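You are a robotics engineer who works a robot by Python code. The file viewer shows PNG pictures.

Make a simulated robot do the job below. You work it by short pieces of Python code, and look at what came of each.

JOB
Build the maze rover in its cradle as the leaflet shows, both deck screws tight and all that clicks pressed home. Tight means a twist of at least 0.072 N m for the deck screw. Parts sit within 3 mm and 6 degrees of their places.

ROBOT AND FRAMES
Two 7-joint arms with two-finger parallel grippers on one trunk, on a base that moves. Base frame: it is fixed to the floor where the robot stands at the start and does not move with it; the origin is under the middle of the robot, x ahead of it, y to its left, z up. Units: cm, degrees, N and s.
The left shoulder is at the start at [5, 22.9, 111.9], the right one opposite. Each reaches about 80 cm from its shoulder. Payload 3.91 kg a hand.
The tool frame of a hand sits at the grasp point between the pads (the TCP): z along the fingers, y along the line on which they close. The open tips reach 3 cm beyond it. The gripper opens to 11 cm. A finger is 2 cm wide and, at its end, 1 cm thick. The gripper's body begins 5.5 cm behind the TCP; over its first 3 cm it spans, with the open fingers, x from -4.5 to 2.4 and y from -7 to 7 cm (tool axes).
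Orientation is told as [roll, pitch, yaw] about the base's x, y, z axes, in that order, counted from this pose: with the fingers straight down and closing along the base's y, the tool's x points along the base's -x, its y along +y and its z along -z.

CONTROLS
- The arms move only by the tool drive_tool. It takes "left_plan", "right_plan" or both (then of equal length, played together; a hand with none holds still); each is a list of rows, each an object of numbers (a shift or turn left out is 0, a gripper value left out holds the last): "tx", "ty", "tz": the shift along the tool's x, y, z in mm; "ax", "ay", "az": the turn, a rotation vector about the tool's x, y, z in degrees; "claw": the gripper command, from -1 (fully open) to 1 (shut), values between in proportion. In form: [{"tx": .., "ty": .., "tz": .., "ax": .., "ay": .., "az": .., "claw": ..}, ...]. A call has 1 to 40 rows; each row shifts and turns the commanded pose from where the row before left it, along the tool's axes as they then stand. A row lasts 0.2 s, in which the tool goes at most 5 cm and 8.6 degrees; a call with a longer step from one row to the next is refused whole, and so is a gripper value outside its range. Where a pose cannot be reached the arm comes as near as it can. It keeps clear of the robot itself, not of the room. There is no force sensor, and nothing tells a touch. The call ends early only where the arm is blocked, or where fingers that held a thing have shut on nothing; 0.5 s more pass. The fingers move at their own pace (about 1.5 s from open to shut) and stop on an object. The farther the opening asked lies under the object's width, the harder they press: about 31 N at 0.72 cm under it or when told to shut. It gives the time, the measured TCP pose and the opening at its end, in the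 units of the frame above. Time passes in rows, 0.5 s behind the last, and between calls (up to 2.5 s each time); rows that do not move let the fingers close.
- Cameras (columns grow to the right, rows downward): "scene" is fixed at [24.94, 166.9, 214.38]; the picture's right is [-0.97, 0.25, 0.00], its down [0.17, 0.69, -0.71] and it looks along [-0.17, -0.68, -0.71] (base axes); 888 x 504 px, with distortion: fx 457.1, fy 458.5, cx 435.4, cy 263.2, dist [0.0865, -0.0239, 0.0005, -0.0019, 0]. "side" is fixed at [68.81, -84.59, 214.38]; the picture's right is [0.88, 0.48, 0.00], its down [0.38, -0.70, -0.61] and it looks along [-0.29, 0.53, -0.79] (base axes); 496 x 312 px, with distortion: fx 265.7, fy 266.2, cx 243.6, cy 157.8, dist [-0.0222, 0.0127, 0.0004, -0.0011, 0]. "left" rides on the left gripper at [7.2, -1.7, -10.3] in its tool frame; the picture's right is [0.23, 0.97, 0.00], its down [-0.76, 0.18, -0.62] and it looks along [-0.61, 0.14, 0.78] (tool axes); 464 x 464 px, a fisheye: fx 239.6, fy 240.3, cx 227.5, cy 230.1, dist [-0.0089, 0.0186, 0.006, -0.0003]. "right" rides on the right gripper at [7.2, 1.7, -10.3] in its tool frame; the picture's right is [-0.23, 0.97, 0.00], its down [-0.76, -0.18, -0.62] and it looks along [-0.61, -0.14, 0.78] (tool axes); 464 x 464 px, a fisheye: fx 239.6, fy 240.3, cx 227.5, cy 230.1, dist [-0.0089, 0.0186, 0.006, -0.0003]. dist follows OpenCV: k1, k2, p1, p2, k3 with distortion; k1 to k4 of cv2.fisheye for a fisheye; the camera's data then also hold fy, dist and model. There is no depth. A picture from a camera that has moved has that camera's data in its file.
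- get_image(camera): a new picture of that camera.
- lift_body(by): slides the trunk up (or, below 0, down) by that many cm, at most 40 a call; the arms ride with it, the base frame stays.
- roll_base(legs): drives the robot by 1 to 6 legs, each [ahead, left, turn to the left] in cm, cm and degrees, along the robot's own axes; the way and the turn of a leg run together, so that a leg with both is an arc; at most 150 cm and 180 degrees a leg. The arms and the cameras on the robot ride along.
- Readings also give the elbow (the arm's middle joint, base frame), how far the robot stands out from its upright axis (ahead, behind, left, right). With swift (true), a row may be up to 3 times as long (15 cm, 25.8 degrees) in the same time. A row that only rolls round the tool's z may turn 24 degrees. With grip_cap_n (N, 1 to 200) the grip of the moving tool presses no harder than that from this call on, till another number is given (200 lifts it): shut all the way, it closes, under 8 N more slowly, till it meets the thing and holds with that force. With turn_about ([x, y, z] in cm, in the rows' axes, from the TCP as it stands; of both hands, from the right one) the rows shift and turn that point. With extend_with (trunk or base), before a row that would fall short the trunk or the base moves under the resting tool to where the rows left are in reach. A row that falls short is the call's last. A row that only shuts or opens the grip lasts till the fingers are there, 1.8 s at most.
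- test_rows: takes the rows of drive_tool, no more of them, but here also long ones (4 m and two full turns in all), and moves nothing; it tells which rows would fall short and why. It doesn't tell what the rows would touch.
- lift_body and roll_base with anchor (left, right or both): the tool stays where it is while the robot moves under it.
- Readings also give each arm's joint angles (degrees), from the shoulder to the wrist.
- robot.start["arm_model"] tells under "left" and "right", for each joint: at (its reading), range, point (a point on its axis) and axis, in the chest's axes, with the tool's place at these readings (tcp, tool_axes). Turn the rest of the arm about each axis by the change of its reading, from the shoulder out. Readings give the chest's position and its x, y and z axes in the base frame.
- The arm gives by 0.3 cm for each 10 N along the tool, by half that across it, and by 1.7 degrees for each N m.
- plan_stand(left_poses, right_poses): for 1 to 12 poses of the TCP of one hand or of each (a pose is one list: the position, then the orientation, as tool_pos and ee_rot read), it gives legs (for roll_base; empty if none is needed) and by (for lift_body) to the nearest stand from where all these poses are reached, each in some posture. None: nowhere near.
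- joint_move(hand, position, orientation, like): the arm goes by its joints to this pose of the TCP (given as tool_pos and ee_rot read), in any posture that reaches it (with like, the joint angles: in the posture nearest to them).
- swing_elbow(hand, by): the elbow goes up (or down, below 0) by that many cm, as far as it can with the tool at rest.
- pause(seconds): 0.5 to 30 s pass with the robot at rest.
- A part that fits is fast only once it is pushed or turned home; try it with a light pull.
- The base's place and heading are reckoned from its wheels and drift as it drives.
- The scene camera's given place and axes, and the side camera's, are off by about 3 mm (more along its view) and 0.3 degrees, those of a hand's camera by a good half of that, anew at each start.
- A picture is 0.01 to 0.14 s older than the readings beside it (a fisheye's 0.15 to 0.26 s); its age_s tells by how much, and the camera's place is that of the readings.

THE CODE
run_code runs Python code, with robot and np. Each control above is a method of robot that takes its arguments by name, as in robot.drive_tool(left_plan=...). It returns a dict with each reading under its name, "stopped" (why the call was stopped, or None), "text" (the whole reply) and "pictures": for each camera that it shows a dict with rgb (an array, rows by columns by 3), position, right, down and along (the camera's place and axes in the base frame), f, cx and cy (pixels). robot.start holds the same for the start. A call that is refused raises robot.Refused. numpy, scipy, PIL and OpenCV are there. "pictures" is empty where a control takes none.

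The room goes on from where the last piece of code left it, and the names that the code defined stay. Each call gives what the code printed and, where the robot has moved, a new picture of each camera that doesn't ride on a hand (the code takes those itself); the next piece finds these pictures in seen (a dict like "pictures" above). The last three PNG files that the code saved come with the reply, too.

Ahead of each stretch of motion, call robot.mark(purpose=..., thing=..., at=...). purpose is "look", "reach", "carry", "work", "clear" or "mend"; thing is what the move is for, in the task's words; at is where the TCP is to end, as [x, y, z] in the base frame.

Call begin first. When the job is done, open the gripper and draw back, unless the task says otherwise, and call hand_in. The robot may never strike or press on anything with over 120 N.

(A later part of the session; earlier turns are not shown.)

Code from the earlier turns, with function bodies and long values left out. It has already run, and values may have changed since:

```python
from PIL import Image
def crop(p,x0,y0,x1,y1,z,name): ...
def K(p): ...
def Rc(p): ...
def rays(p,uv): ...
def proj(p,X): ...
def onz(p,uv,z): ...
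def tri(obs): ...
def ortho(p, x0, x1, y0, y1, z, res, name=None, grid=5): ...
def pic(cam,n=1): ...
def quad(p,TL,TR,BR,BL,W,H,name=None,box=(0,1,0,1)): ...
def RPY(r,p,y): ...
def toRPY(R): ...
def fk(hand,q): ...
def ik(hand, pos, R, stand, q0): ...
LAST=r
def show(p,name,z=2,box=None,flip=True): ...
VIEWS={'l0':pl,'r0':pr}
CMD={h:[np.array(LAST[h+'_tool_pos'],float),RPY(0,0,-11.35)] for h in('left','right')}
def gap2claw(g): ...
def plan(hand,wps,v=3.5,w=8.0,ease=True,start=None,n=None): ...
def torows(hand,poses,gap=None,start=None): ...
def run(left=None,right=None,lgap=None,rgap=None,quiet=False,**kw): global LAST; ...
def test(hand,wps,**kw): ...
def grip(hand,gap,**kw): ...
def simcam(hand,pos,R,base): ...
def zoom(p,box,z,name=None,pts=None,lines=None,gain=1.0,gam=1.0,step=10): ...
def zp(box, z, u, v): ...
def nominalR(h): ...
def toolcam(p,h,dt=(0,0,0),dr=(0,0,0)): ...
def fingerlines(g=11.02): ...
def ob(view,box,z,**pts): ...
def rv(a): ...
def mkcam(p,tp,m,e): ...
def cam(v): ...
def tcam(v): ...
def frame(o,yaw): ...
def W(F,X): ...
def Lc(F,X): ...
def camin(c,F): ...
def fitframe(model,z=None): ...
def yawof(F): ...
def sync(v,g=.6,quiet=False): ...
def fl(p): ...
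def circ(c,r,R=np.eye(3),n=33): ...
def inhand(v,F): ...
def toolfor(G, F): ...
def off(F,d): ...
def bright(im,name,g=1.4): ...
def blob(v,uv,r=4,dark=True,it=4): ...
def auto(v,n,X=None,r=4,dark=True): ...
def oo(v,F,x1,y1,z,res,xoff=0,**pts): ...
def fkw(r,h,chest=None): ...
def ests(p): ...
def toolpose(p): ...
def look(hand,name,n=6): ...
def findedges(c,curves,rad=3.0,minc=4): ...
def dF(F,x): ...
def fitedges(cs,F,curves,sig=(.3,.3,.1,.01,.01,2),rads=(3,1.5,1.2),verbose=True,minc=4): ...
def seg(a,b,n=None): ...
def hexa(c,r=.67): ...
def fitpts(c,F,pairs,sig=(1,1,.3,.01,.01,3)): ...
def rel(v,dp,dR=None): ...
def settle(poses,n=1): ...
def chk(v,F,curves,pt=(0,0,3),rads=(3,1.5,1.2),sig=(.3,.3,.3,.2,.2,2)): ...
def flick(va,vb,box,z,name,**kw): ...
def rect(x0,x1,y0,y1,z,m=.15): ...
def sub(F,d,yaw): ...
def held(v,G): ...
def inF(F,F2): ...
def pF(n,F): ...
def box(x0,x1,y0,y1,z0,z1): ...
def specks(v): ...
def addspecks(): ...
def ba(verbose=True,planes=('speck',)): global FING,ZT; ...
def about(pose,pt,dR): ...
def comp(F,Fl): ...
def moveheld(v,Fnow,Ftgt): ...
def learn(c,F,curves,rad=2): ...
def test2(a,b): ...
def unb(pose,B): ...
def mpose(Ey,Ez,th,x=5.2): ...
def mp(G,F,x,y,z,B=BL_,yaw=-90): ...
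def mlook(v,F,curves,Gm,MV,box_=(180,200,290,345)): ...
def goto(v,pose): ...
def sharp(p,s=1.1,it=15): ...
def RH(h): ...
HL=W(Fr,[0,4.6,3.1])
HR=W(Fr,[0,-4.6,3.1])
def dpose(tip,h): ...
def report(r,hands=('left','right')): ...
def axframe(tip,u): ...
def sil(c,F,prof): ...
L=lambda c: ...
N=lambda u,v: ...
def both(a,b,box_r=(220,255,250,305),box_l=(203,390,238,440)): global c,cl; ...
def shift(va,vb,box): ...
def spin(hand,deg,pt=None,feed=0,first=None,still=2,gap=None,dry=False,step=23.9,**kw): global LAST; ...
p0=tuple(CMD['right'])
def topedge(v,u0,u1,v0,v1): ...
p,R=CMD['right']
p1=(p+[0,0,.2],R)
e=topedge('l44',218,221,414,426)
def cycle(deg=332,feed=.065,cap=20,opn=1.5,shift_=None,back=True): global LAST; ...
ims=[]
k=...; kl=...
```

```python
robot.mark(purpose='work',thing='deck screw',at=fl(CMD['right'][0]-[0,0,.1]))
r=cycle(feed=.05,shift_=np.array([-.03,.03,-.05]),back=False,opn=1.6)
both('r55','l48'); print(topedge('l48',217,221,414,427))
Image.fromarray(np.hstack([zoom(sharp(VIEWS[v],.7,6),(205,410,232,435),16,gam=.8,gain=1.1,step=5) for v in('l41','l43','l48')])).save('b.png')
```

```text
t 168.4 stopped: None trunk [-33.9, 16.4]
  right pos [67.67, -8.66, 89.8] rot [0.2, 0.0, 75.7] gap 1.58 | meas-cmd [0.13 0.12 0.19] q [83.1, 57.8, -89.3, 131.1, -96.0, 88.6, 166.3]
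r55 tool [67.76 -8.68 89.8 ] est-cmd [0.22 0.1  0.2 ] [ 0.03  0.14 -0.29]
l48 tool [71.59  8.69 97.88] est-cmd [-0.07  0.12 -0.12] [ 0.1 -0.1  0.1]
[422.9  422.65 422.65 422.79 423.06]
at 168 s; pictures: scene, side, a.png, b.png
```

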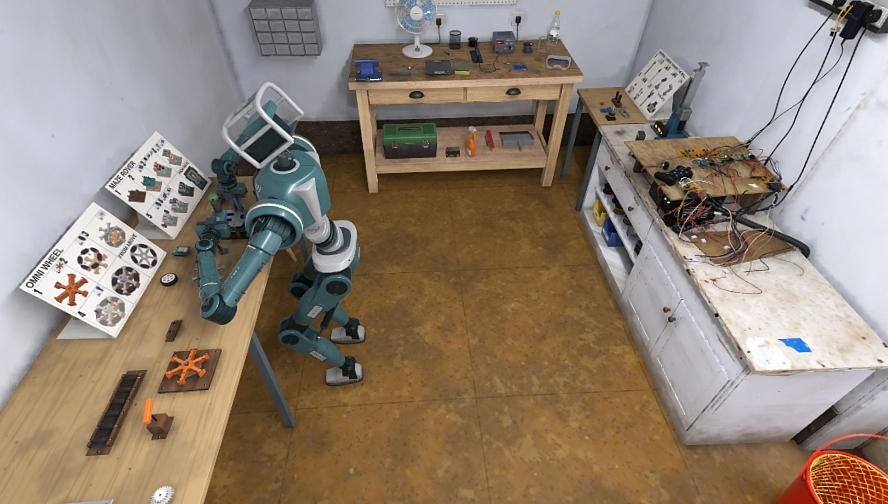

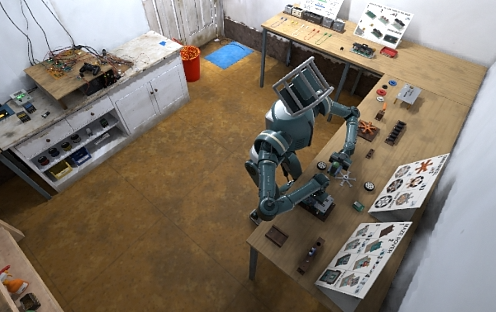

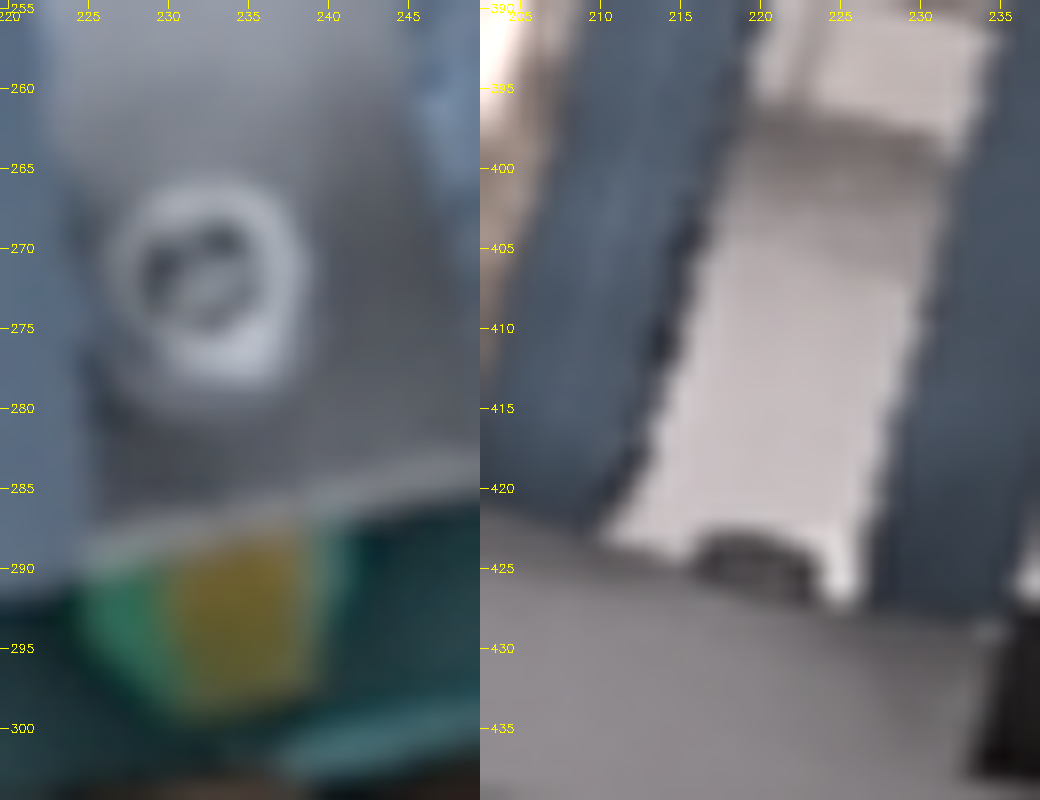

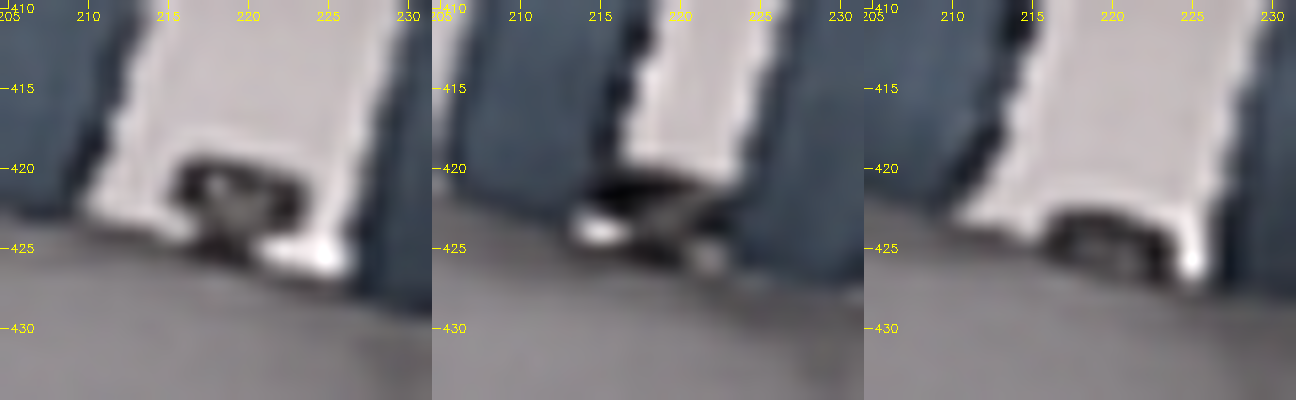

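```python
BX=dict(bench=(330,405,380,440),socket=(239,422,252,442),nearhole=(199,434,213,444),pin=(112,396,130,412),pin2=(148,398,162,408),shaft=(112,428,140,448),corner=(235,445,255,460))
print({nm:shift('l41','l48',b).tolist() for nm,b in BX.items()})
p,R=CMD['right']; p1=(p+[-.08,.02,0],R)
robot.mark(purpose='work',thing='deck screw',at=fl(p1[0]))
spin('right',-270,first=[p1])
both('r56','l49')
```

```text
{'bench': [0.04, -0.0], 'socket': [0.4, 0.3], 'nearhole': [-1.56, -0.05], 'pin': [0.01, 0.01], 'pin2': [0.7, 0.33], 'shaft': [-0.62, -0.37], 'corner': [-0.3, 0.7]}
t 171.5 stopped: None trunk [-33.9, 16.4]
  right pos [67.71, -8.55, 89.82] rot [0.1, -0.2, -14.1] gap 1.58 | meas-cmd [0.25 0.21 0.21] q [88.2, 57.9, -94.7, 131.6, -94.9, 85.8, -103.2]
r56 tool [67.69 -8.58 89.83] est-cmd [0.22 0.18 0.22] [ 0.09 -0.13 -0.15]
l49 tool [71.58  8.68 97.92] est-cmd [-0.08  0.11 -0.08] [ 0.08 -0.1   0.17]
at 172 s; pictures: scene, side, a.png
```

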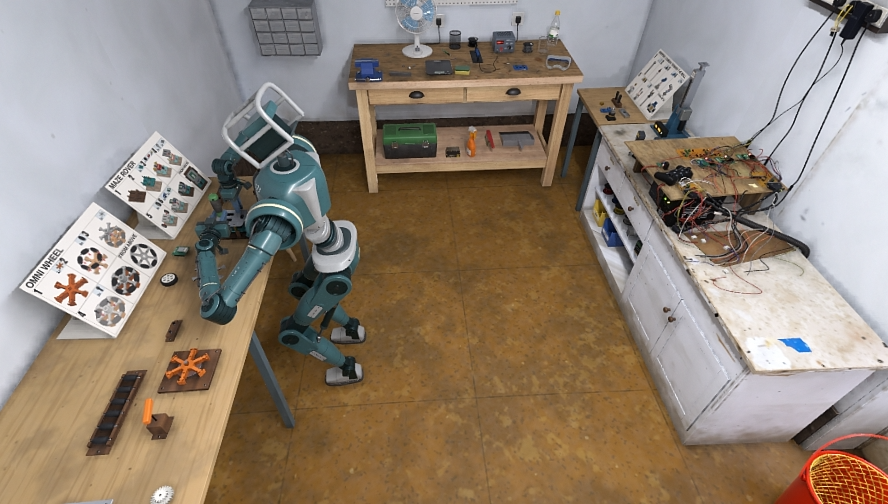

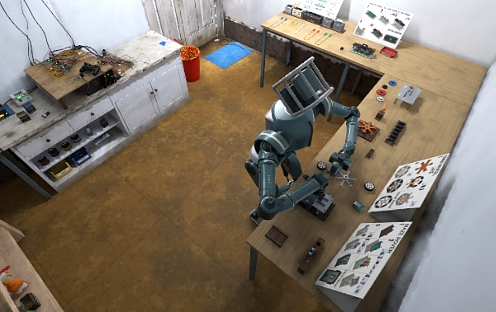

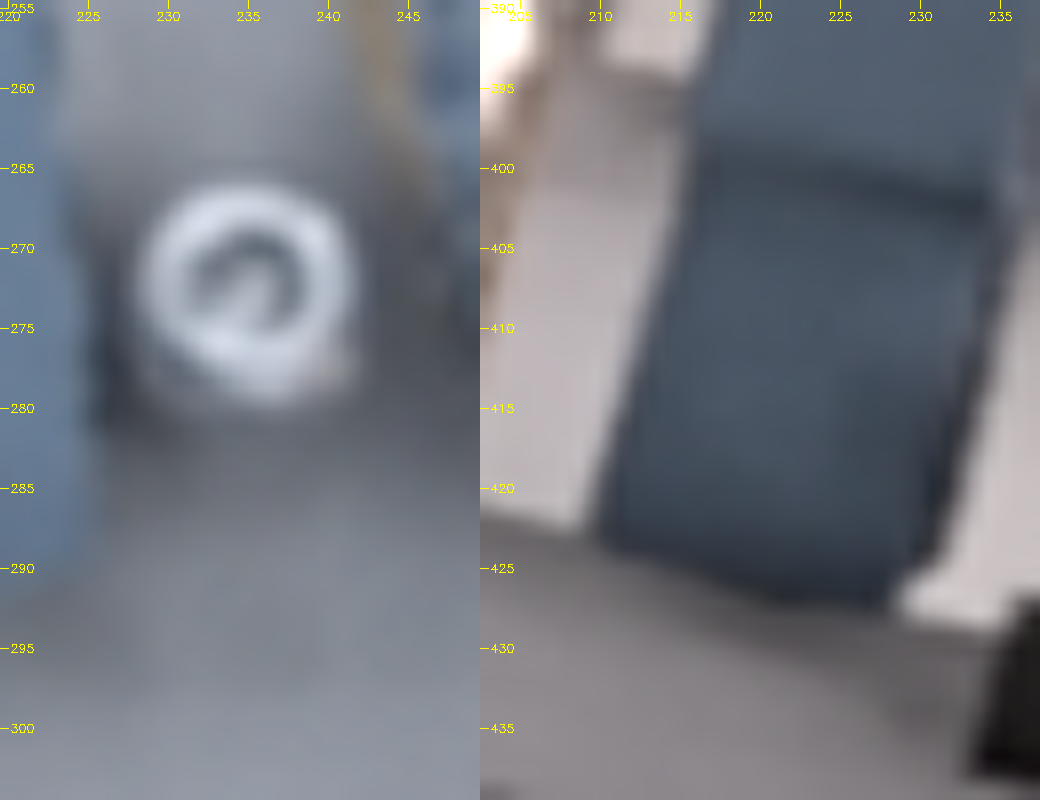

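```python
robot.mark(purpose='work',thing='deck screw',at=fl(CMD['right'][0]-[0,0,.08]))
r=cycle(deg=270,feed=0,shift_=np.array([0,0,-.08]),back=False,opn=1.6)
both('r57','l50'); print(topedge('l50',217,221,414,427))
print({nm:shift('l48','l50',b).tolist() for nm,b in BX.items()})
Image.fromarray(np.vstack([np.hstack([zoom(VIEWS[v],(205,410,233,435),16,gam=.8,gain=1.1,step=5) for v in('l48','l50')]),np.hstack([zoom(VIEWS[v],(220,258,248,286),16,gam=.9,gain=1.3,step=5) for v in('r55','r57')])])).save('b.png')
```

```text
t 175.2 stopped: None trunk [-33.9, 16.4]
  right pos [67.68, -8.72, 89.73] rot [-0.1, 0.2, 75.9] gap 1.59 | meas-cmd [0.22 0.04 0.2 ] q [82.5, 57.7, -88.7, 131.5, -96.5, 89.1, 166.6]
r57 tool [67.66 -8.67 89.71] est-cmd [0.2  0.09 0.18] [-0.28 -0.09 -0.11]
l50 tool [71.59  8.69 97.95] est-cmd [-0.07  0.12 -0.05] [ 0.09 -0.13  0.14]
[422.94 422.68 422.65 422.75 422.96]
{'bench': [-0.07, -0.03], 'socket': [0.35, 0.14], 'nearhole': [0.12, 0.0], 'pin': [0.04, -0.01], 'pin2': [-0.05, -0.01], 'shaft': [-0.06, -0.27], 'corner': [-0.08, -0.11]}
at 175 s; pictures: scene, side, a.png, b.png
```

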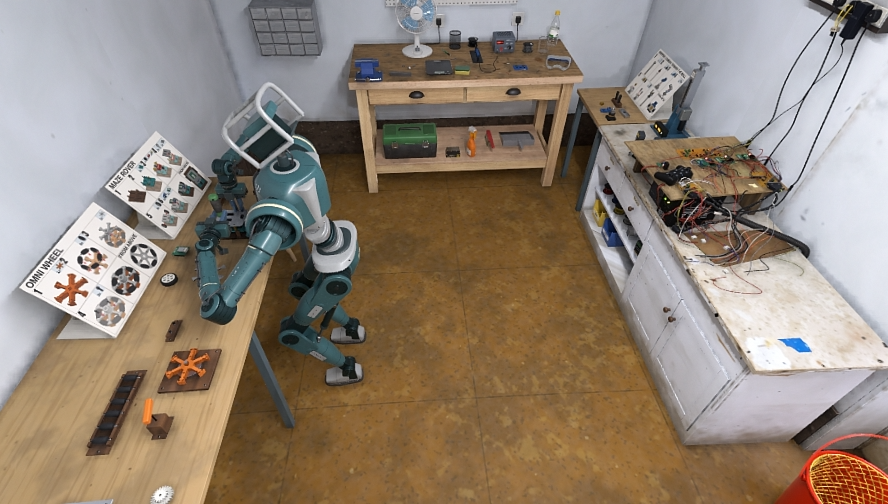

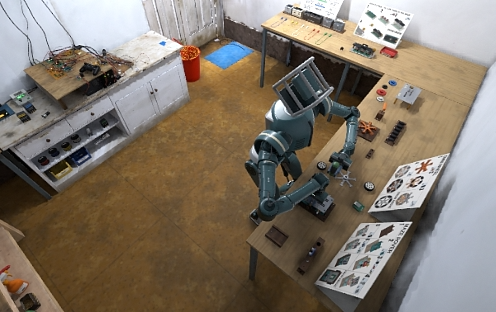

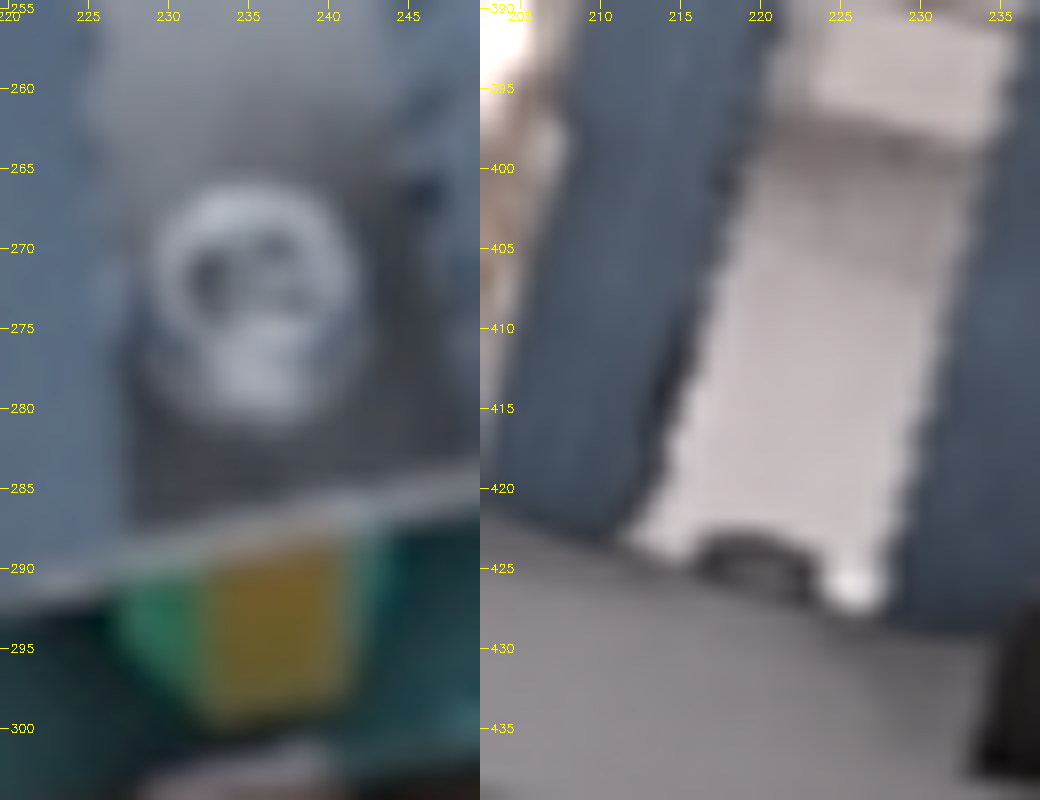

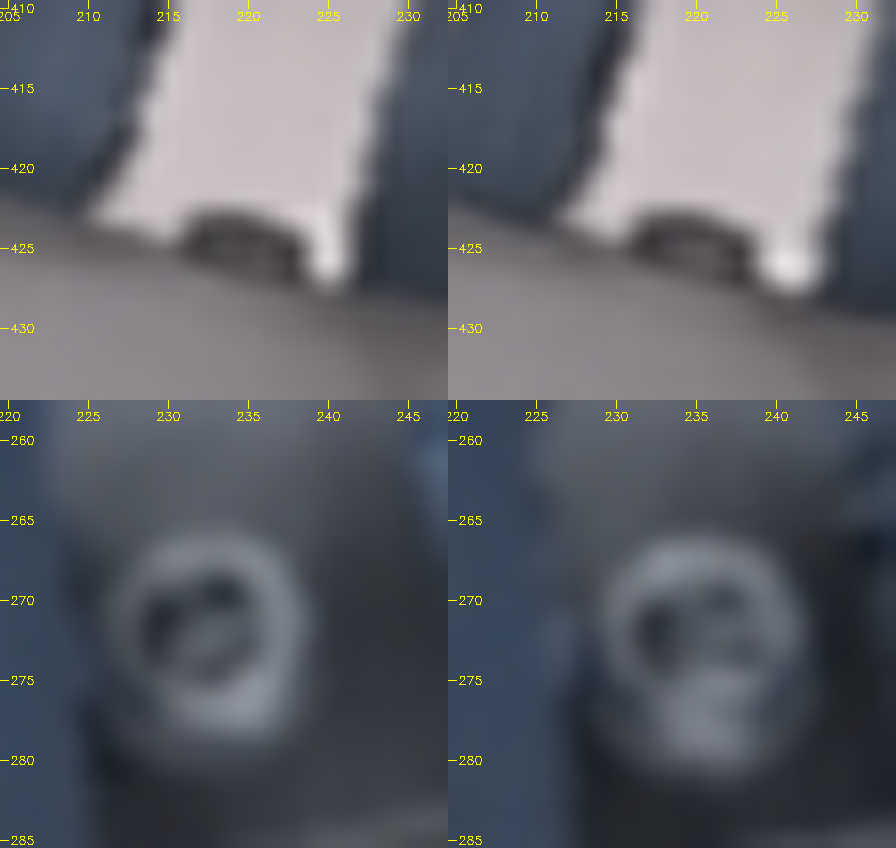

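```python
S1=onz(cam('r39'),N(184,292.8),83.0); print(S1)
p,R=CMD['right']
tr=(S1+[-.1,-.1,4.2],RPY(0,0,-101))
PR=settle(plan('right',[(p+[0,-.2,2.0],RPY(0,0,80)),(np.array([71.5,-21,92.5]),RPY(0,0,165)),(np.array([75.6,-34.5,90.]),RPY(0,0,248)),tr],v=4,w=22),3)
pl,Rl=CMD['left']; PL=settle(plan('left',[(pl+(HL-HR)*[1,1,0],Rl)],v=2),1)
print(len(PR))
if test2(PL,PR):
    robot.mark(purpose='reach',thing='second deck screw',at=fl(S1+[0,0,2.5]))
    run(left=PL,right=PR,rgap={2:2.1})
    look('right','r58',10); look('left','l51',10); c=cam('r58'); cl=cam('l51'); pos,R=c['tool']
    zoom(c,(170,240,300,340),8,'a.png',pts=[onz(cam('r39'),N(184,292.8),z) for z in(82.5,83,83.5)],lines={1:[[pos+R@[0,0,2.5],pos+R@[0,0,4.5]]]},gam=1,gain=1.1)
    zoom(cl,(120,385,300,464),6,'b.png',gam=.7,gain=1.2)
```

```text
[ 76.60343302 -36.9719833   83.        ]
14
every row is in reach
Traceback (most recent call last):
  File "code114", line 9, in <module>
    run(left=PL,right=PR,rgap={2:2.1})
    ~~~^^^^^^^^^^^^^^^^^^^^^^^^^^^^^^^
  File "code7", line 50, in run
    r=robot.drive_tool(**args,**kw); LAST=r
Refused: row 2 steps farther than a row can; nothing moved
at 175 s; pictures: scene, side
```

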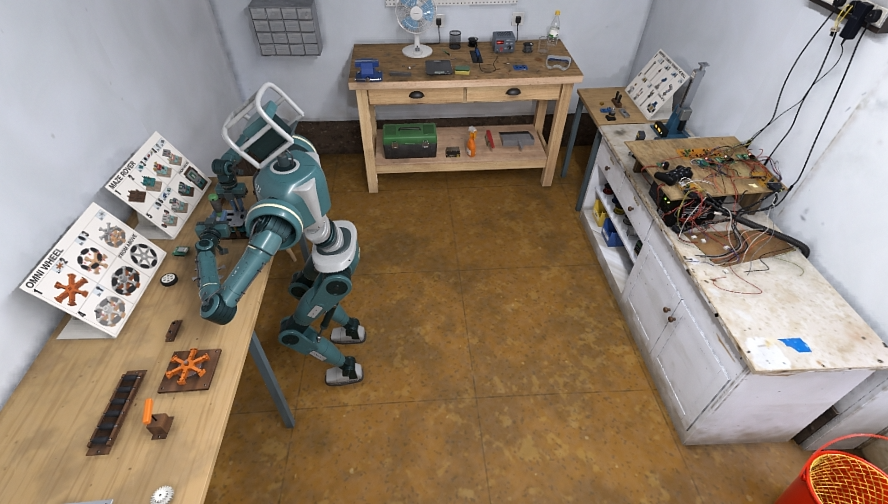

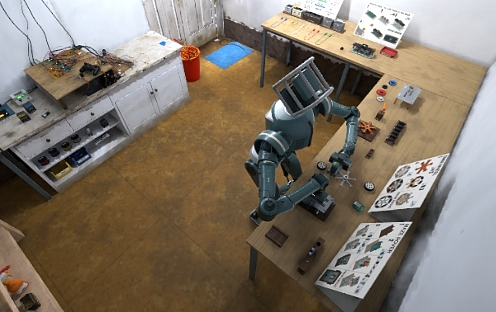

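```python
PR=settle(plan('right',[(p+[0,-.2,2.0],RPY(0,0,84)),(np.array([71.5,-21,92.5]),RPY(0,0,165)),(np.array([75.6,-34.5,90.]),RPY(0,0,240)),tr],v=4,w=8.5),2)
print(len(PR))
if test2(PL,PR):
    robot.mark(purpose='reach',thing='second deck screw',at=fl(S1+[0,0,2.5]))
    run(left=PL,right=PR,rgap={2:2.1})
    look('right','r58',10); look('left','l51',10); c=cam('r58'); cl=cam('l51'); pos,R=c['tool']
    zoom(c,(170,240,300,340),8,'a.png',pts=[onz(cam('r39'),N(184,292.8),z) for z in(82.5,83,83.5)],lines={1:[[pos+R@[0,0,2.5],pos+R@[0,0,4.5]]]},gam=1,gain=1.1)
    zoom(cl,(120,385,300,464),6,'b.png',gam=.7,gain=1.2)
```

```text
26
every row is in reach
t 180.5 stopped: None trunk [-33.9, 16.4]
  left pos [73.66, 17.68, 98.04] rot [37.0, -89.9, -136.9] gap 2.66 | meas-cmd [0.09 0.11 0.04] q [27.3, 59.5, -46.8, 124.5, 144.7, -36.0, -84.5]
  right pos [76.61, -36.82, 87.4] rot [-0.1, -0.1, -100.9] gap 2.11 | meas-cmd [0.11 0.25 0.2 ] q [81.2, 68.0, -88.0, 81.9, -92.6, 83.5, -76.3]
r58 tool [ 76.64 -36.76  87.38] est-cmd [0.14 0.31 0.18] [-0.16  0.08  0.02]
l51 tool [73.71 17.7  97.99] est-cmd [ 0.14  0.13 -0.01] [ 0.09 -0.08  0.14]
at 181 s; pictures: scene, side, a.png, b.png
```

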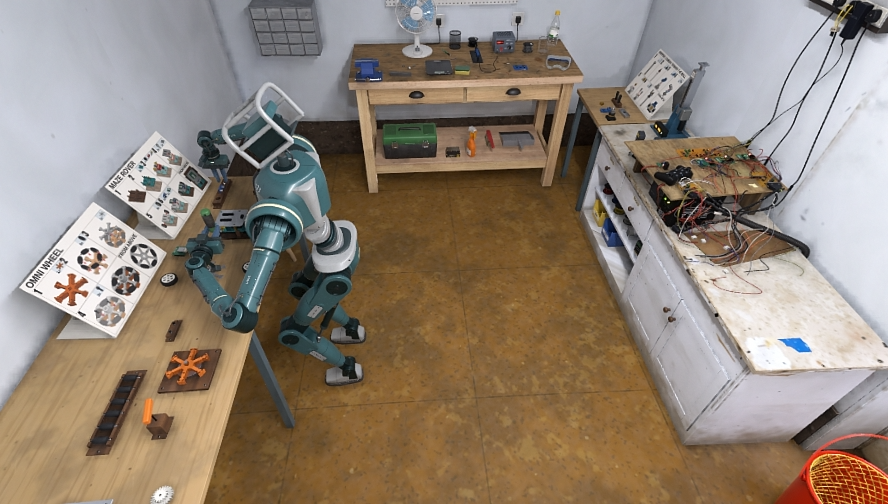

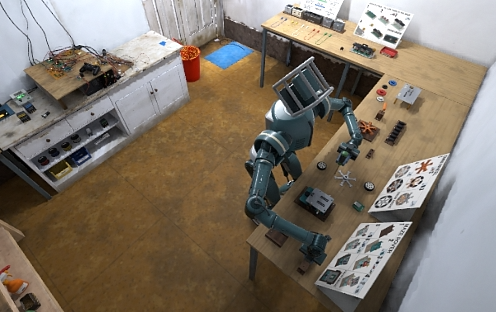

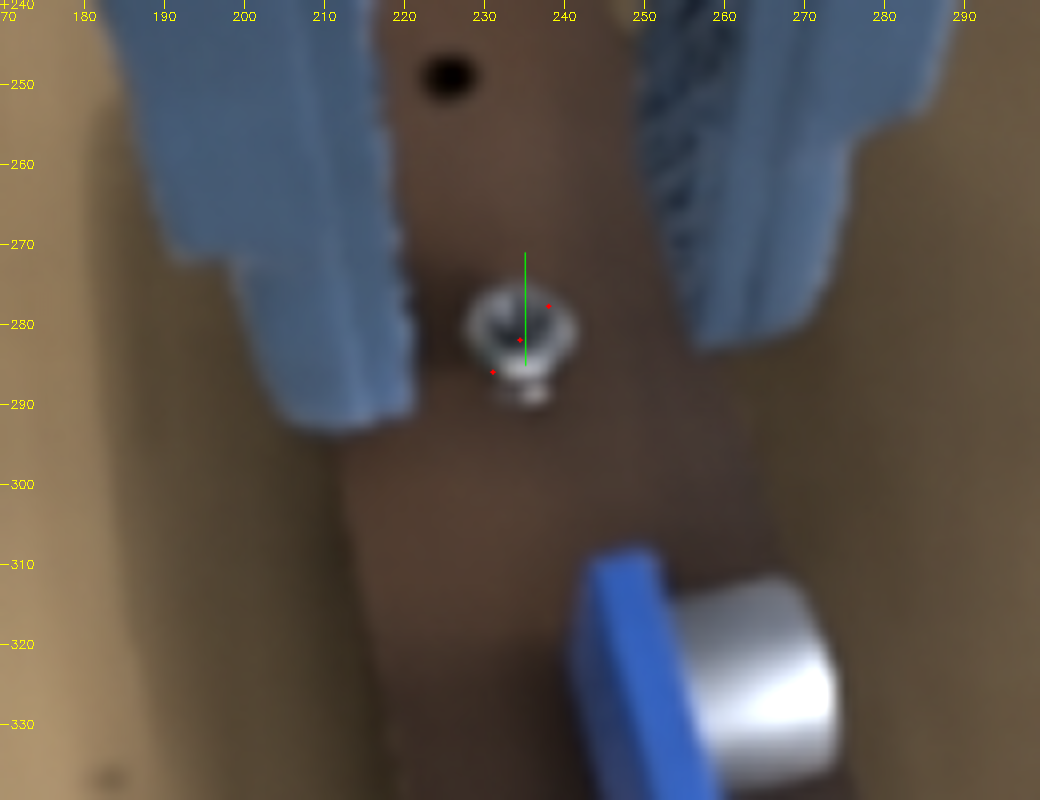

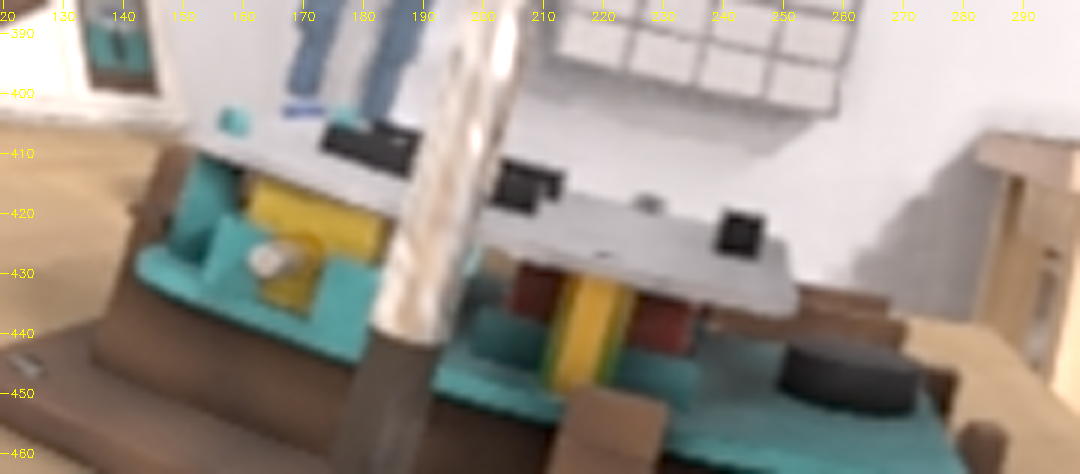

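```python
S1,res=tri([(cam('r39'),N(184,292.8)),(c,N(234.7,281.2))]); print(S1,res); S1=onz(c,N(234.7,281.2),83.03)
tg=goto('r58',(S1+[0,0,2.6],RPY(0,0,-101))); tg=(tg[0]+[0.02,.06,.1],CMD['right'][1])
robot.mark(purpose='reach',thing='second deck screw',at=fl(tg[0]))
run(right=settle(plan('right',[tg],v=1),2))
look('right','r59'); c=cam('r59'); pos,R=c['tool']
zoom(c,(205,245,265,305),12,'a.png',pts=[S1],lines={1:[[pos+R@[0,0,2.6],pos+R@[0,0,4.0]]]},gam=1,gain=1.1)
```

```text
[ 76.57592697 -36.97783972  83.07179509] [array([-0.1,  0.2]), array([-0.1, -0.1])]
t 181.8 stopped: None trunk [-33.9, 16.4]
  right pos [76.48, -37.08, 85.74] rot [0.0, -0.1, -101.0] gap 2.11 | meas-cmd [0.03 0.18 0.19] q [79.5, 67.6, -88.5, 80.8, -92.9, 81.4, -76.8]
r59 tool [ 76.6  -37.06  85.78] est-cmd [0.15 0.2  0.23] [-0.2   0.08 -0.09]
at 182 s; pictures: scene, side, a.png
```

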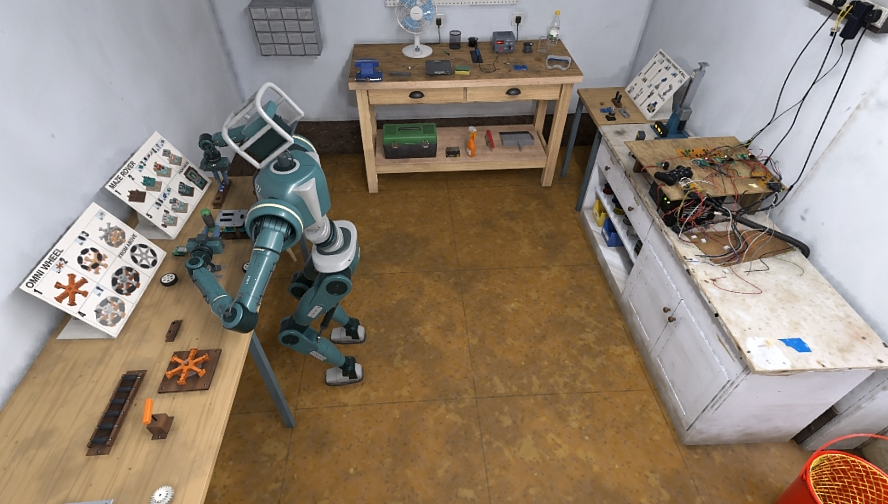

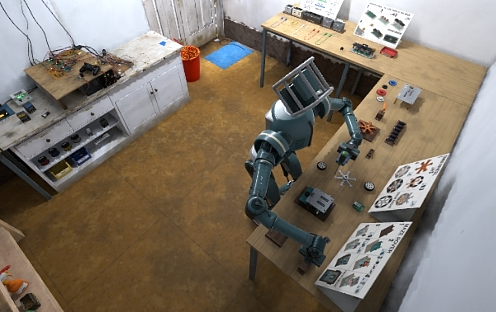

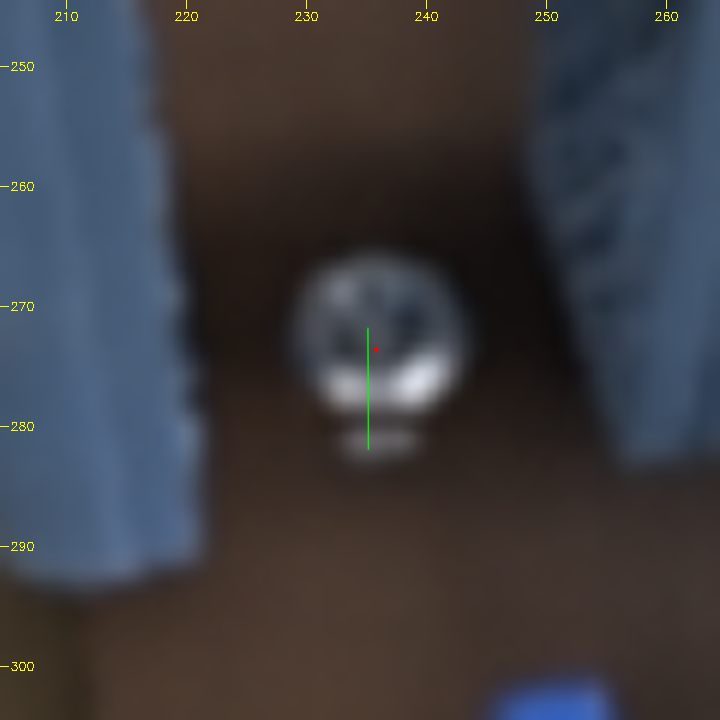

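```python
p1=rel('r59',[-.02,0,-.15])
robot.mark(purpose='reach',thing='second deck screw',at=fl(p1[0]))
run(right=[p1,p1],rgap={1:0},grip_cap_n=25)
HLw=onz(cam('l51'),N(219.8,427),86.56); print(HLw); HLw=np.array([69.75,.35,86.56])
tr=(HLw+[-.15,-.2,5.1],RPY(0,0,58))
PR=settle(plan('right',[(p1[0]+[0,0,1.0],p1[1])],n=2,v=1,ease=False),0)
PR+=settle(plan('right',[(p1[0]+[0,0,4],RPY(0,0,-93)),(np.array([74.5,-24,92.8]),RPY(0,0,-35)),(np.array([70.5,-4,93.]),RPY(0,0,42)),tr],v=4,w=8.5,start=PR[-1]),2)
print(len(PR))
if .6<LAST['right_finger_gap']<1.0 and test2([tuple(CMD['left'])],PR):
    robot.mark(purpose='carry',thing='second deck screw',at=fl(HLw+[0,0,3.4]))
    run(right=PR)
    both('r60','l52')
    zoom(c,(60,160,400,464),3,'b.png',gam=.8,gain=1.1)
```

```text
t 182.8 stopped: None trunk [-33.9, 16.4]
  right pos [76.51, -37.22, 85.58] rot [0.0, -0.1, -101.0] gap 0.83 | meas-cmd [0.08 0.04 0.18] q [79.2, 67.6, -88.5, 80.6, -92.9, 81.1, -77.0]
[69.71509886  0.15260484 86.56      ]
25
every row is in reach
t 187.9 stopped: None trunk [-33.9, 16.4]
  right pos [69.85, 0.44, 91.8] rot [0.1, 0.2, 57.6] gap 0.82 | meas-cmd [0.25 0.29 0.14] q [87.3, 38.0, -89.4, 125.8, -92.2, 90.4, -161.3]
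r60 tool [69.88  0.46 91.79] est-cmd [0.28 0.31 0.13] [-0.02  0.16 -0.32]
l52 tool [73.69 17.68 98.  ] est-cmd [0.12 0.11 0.  ] [ 0.06 -0.11  0.19]
at 188 s; pictures: scene, side, a.png, b.png
```

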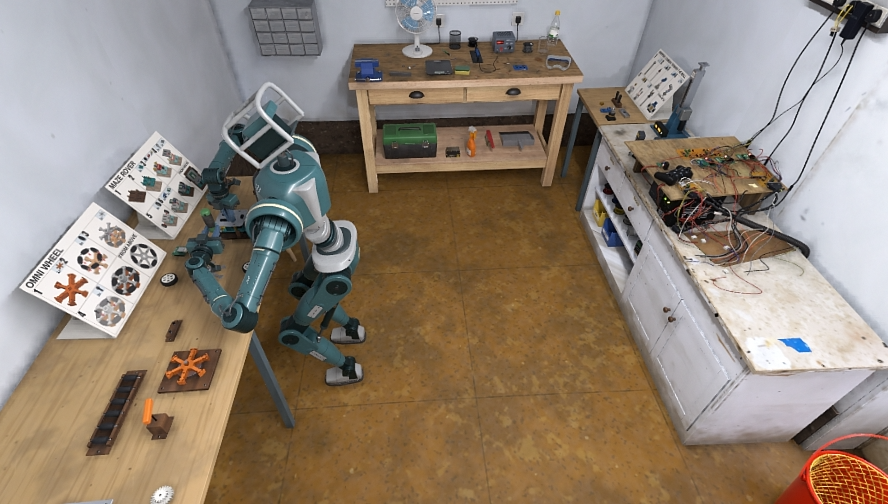

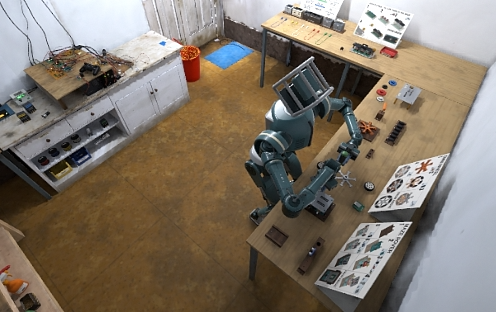

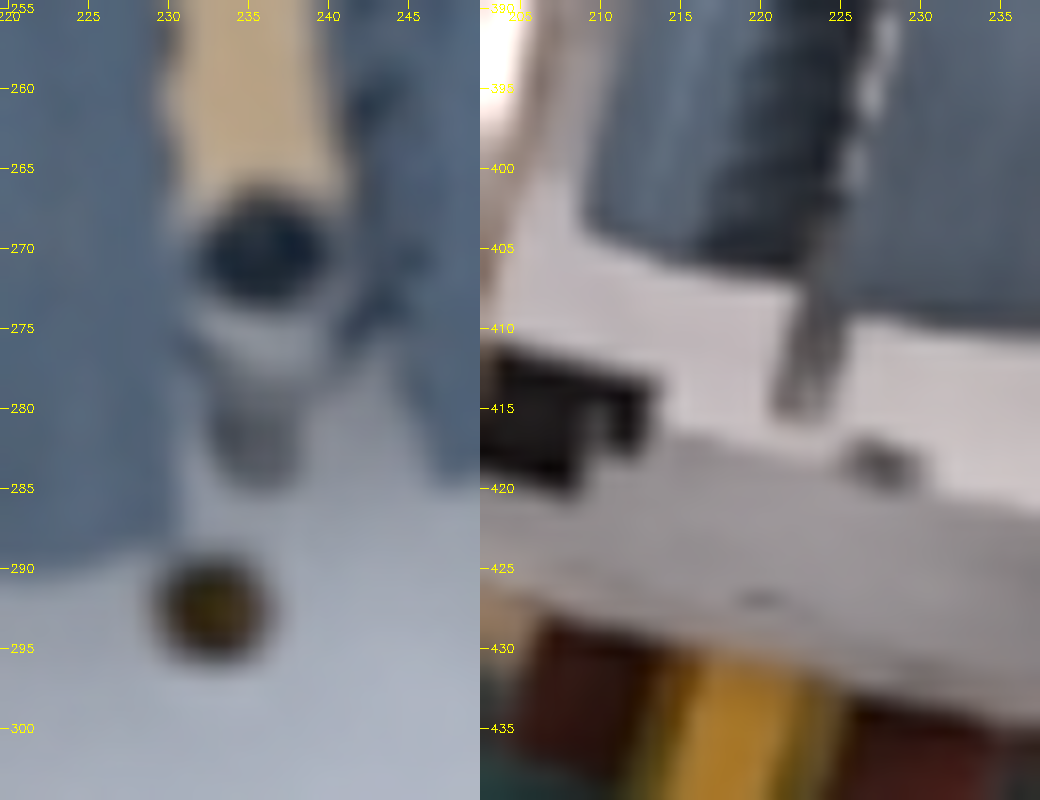

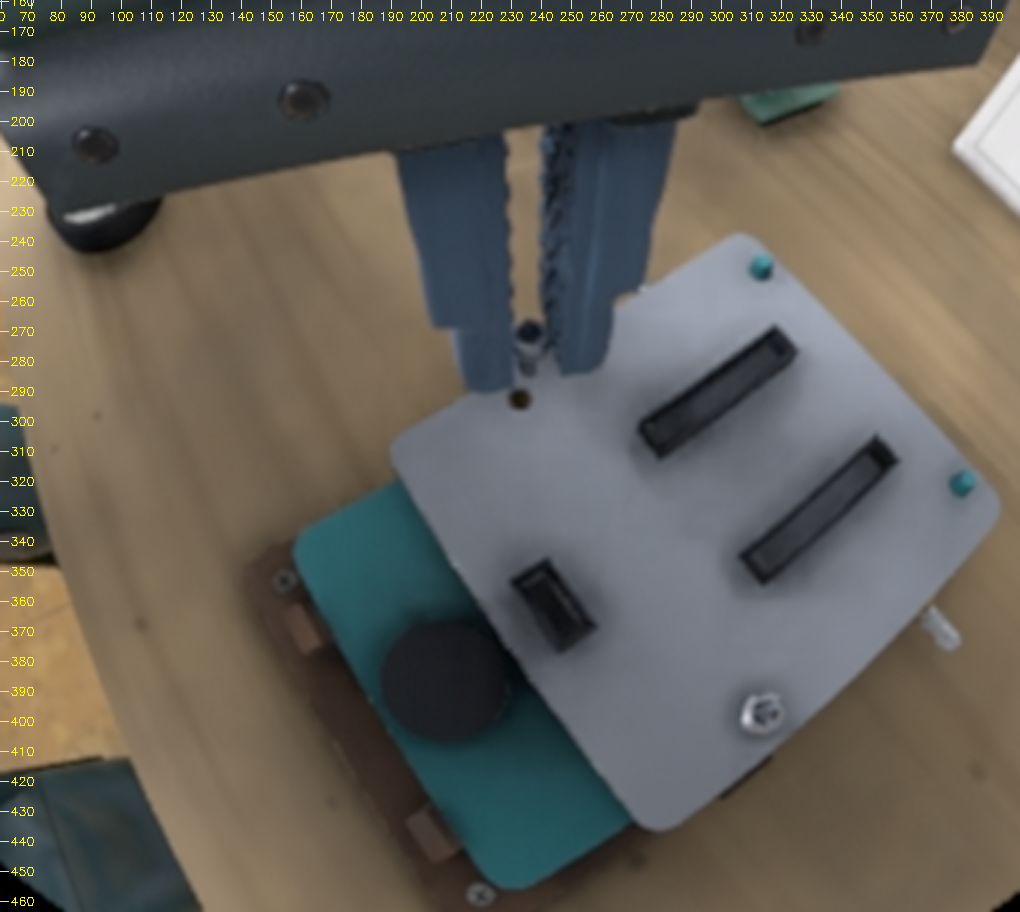

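```python
Image.fromarray(np.hstack([zoom(x,(300,383,328,411),16,gam=1,gain=1.2,step=5) for x in(c,sharp(c,1,10))])).save('b.png')
pos,R=c['tool']; hr=blob('r60',N(232.8,292.6),5.5); print(463-hr)
Hh,res=tri([(c,hr),(cl,N(219.9,427.0))]); Tp,res2=tri([(c,N(235.5,282.8)),(cl,N(222.5,415.8))]); print(Hh,res,res2)
TIP=R.T@(Tp-pos); print('tip-hole',(Tp-Hh).round(2),'in tool',TIP.round(2))
p1=rel('r60',np.r_[(Hh-Tp)[:2],-(Tp-Hh)[2]+.3])
robot.mark(purpose='carry',thing='second deck screw',at=fl(p1[0]-[0,0,.9]))
run(right=settle(plan('right',[p1],v=1),2))
both('r61','l53')
```

```text
[232.51940269 292.25386329]
[69.66320342  0.42626241 86.60983589] [array([-1. ,  0.8]), array([-0.8, -0.4])] [array([-0.,  0.]), array([-0., -0.])]
tip-hole [ 0.12 -0.09  1.34] in tool [0.14 0.01 3.84]
t 189.0 stopped: None trunk [-33.9, 16.4]
  right pos [69.68, 0.5, 90.83] rot [0.1, 0.1, 57.5] gap 0.82 | meas-cmd [0.2  0.26 0.21] q [86.0, 38.1, -90.3, 125.9, -94.0, 89.6, -161.0]
r61 tool [69.73  0.46 90.76] est-cmd [0.25 0.23 0.14] [ 0.03  0.14 -0.51]
l53 tool [73.7  17.7  97.98] est-cmd [ 0.14  0.13 -0.02] [ 0.09 -0.11  0.11]
at 189 s; pictures: scene, side, b.png, a.png
```

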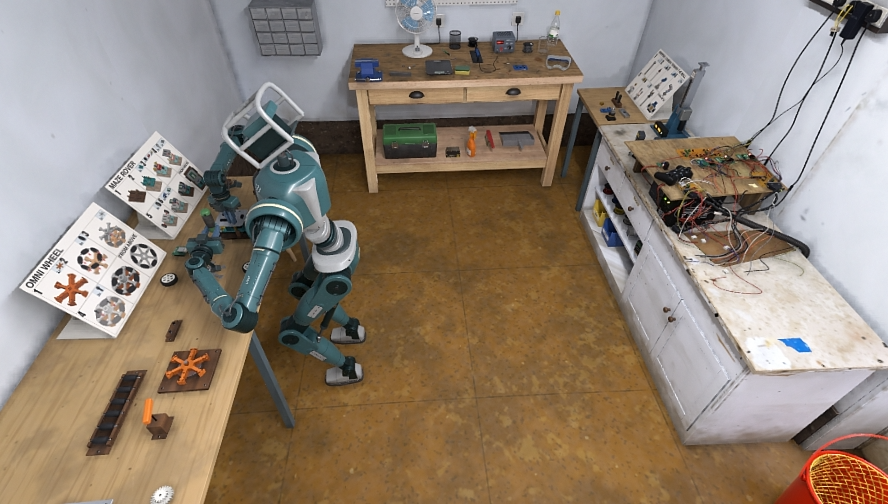

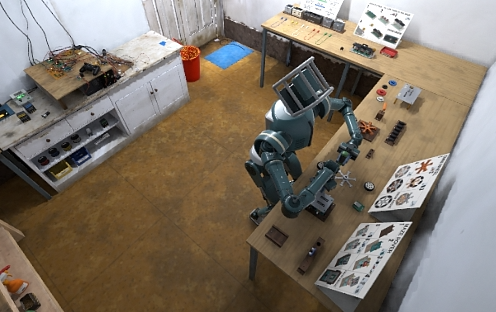

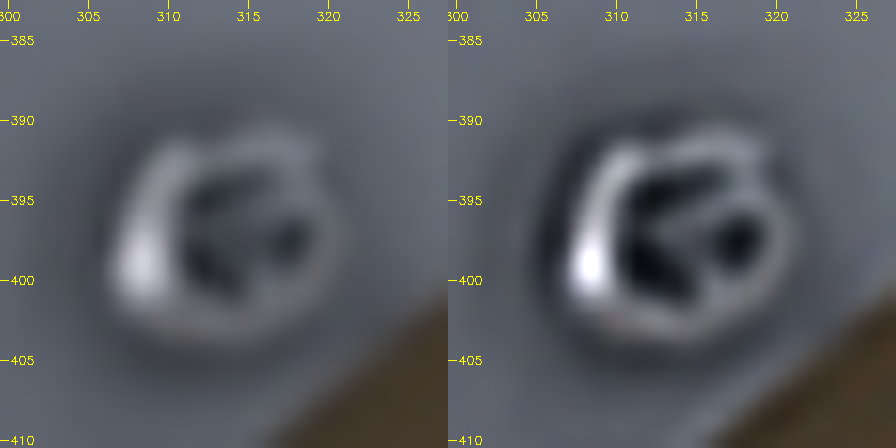

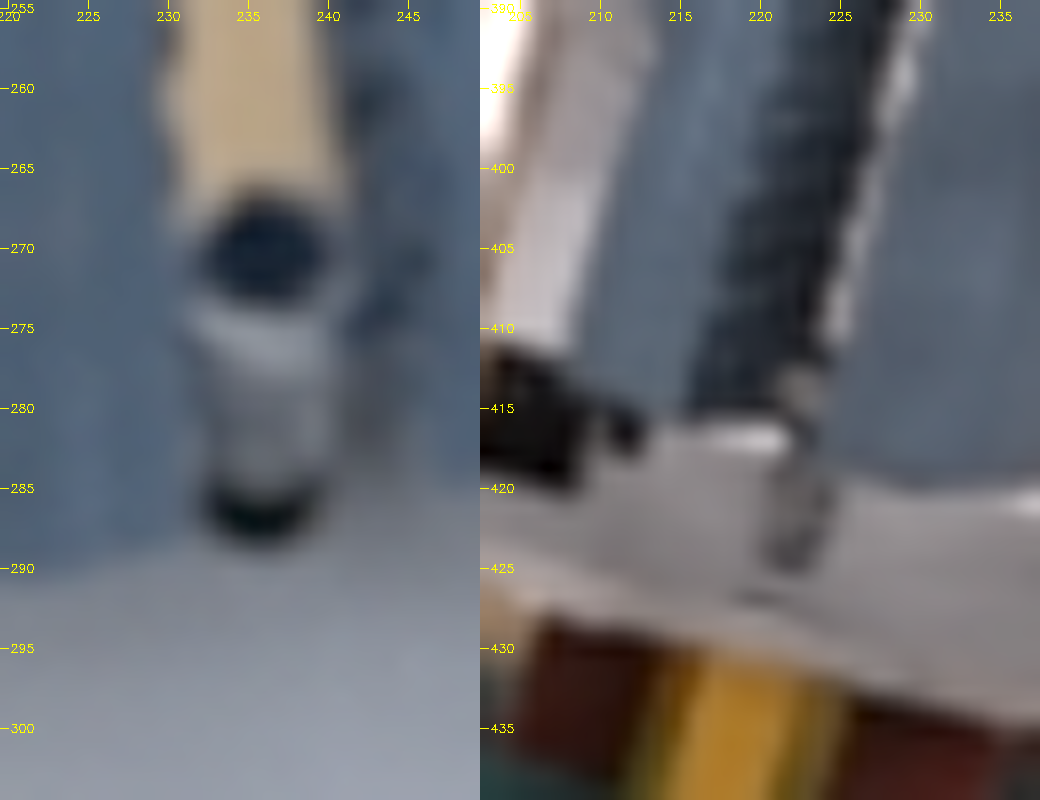

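```python
p2=rel('r61',[.02,-.02,-.55])
run(right=settle(plan('right',[p2],n=2),2))
both('r62','l54')
```

```text
t 189.9 stopped: None trunk [-33.9, 16.4]
  right pos [69.72, 0.52, 90.23] rot [0.0, 0.1, 57.5] gap 0.82 | meas-cmd [0.22 0.3  0.16] q [85.5, 38.0, -90.8, 125.9, -94.9, 89.2, -161.0]
r62 tool [69.71  0.5  90.27] est-cmd [0.21 0.28 0.2 ] [ 0.01  0.08 -0.4 ]
l54 tool [73.69 17.69 98.  ] est-cmd [ 0.12  0.12 -0.  ] [ 0.06 -0.1   0.13]
at 190 s; pictures: scene, side, a.png
```

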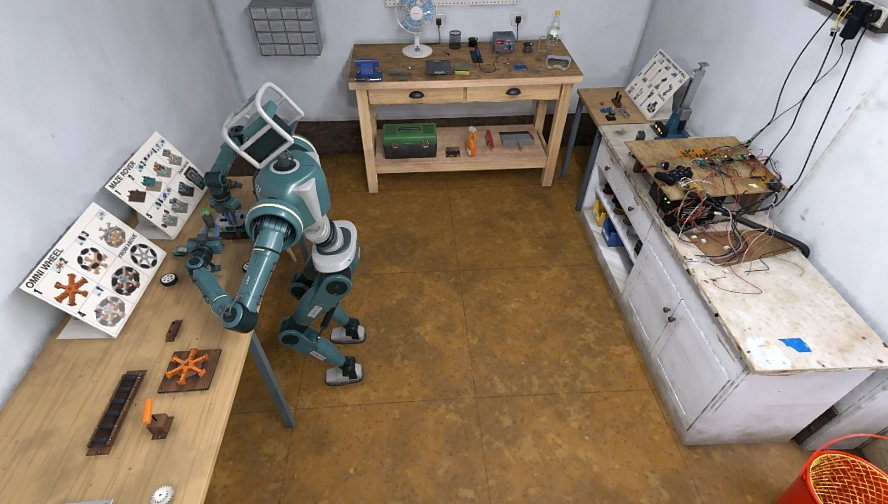

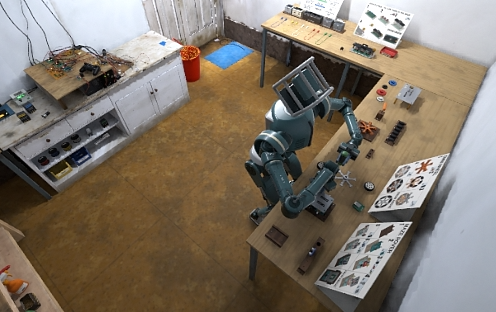

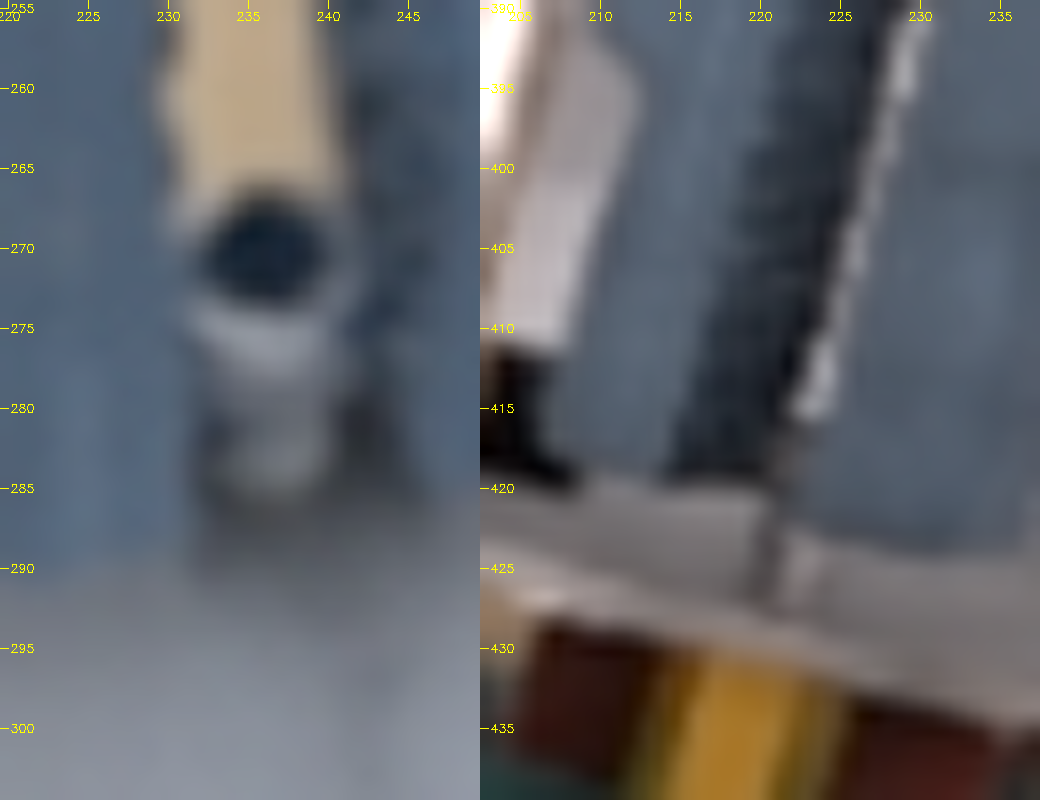

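```python
p2=rel('r62',[.04,-.04,-.55]); print(LAST['text'].split('right joints allow')[1][:60])
robot.mark(purpose='work',thing='second deck screw',at=fl(p2[0]))
spin('right',328,[.06,0,0],first=plan('right',[p2],n=3),feed=.08)
both('r63','l55')
BX2=dict(bench=(330,405,380,440),socket=(236,416,250,430),stand=(208,430,228,445),pin=(152,400,165,410),shaft=(158,420,176,435),cap=(248,438,278,456))
print({nm:shift('l54','l55',b).tolist() for nm,b in BX2.items()})
```

```text
a turn about the tool's z of: [330.0, -10.0]
trunk travel l
t 194.0 stopped: None trunk [-33.9, 16.4]
  right pos [69.55, 0.47, 89.75] rot [0.2, -0.1, 89.4] gap 0.82 | meas-cmd [0.04 0.29 0.31] q [71.9, 37.2, -77.7, 125.9, -100.8, 99.1, 165.5]
r63 tool [69.62  0.48 89.69] est-cmd [0.11 0.3  0.25] [ 0.16  0.21 -0.56]
l55 tool [73.66 17.71 98.03] est-cmd [0.09 0.14 0.03] [ 0.06 -0.13  0.11]
{'bench': [0.02, -0.03], 'socket': [-0.43, 0.0], 'stand': [-0.2, -0.0], 'pin': [-0.25, 0.09], 'shaft': [-0.03, 0.1], 'cap': [-0.31, -0.03]}
at 194 s; pictures: scene, side, a.png
```

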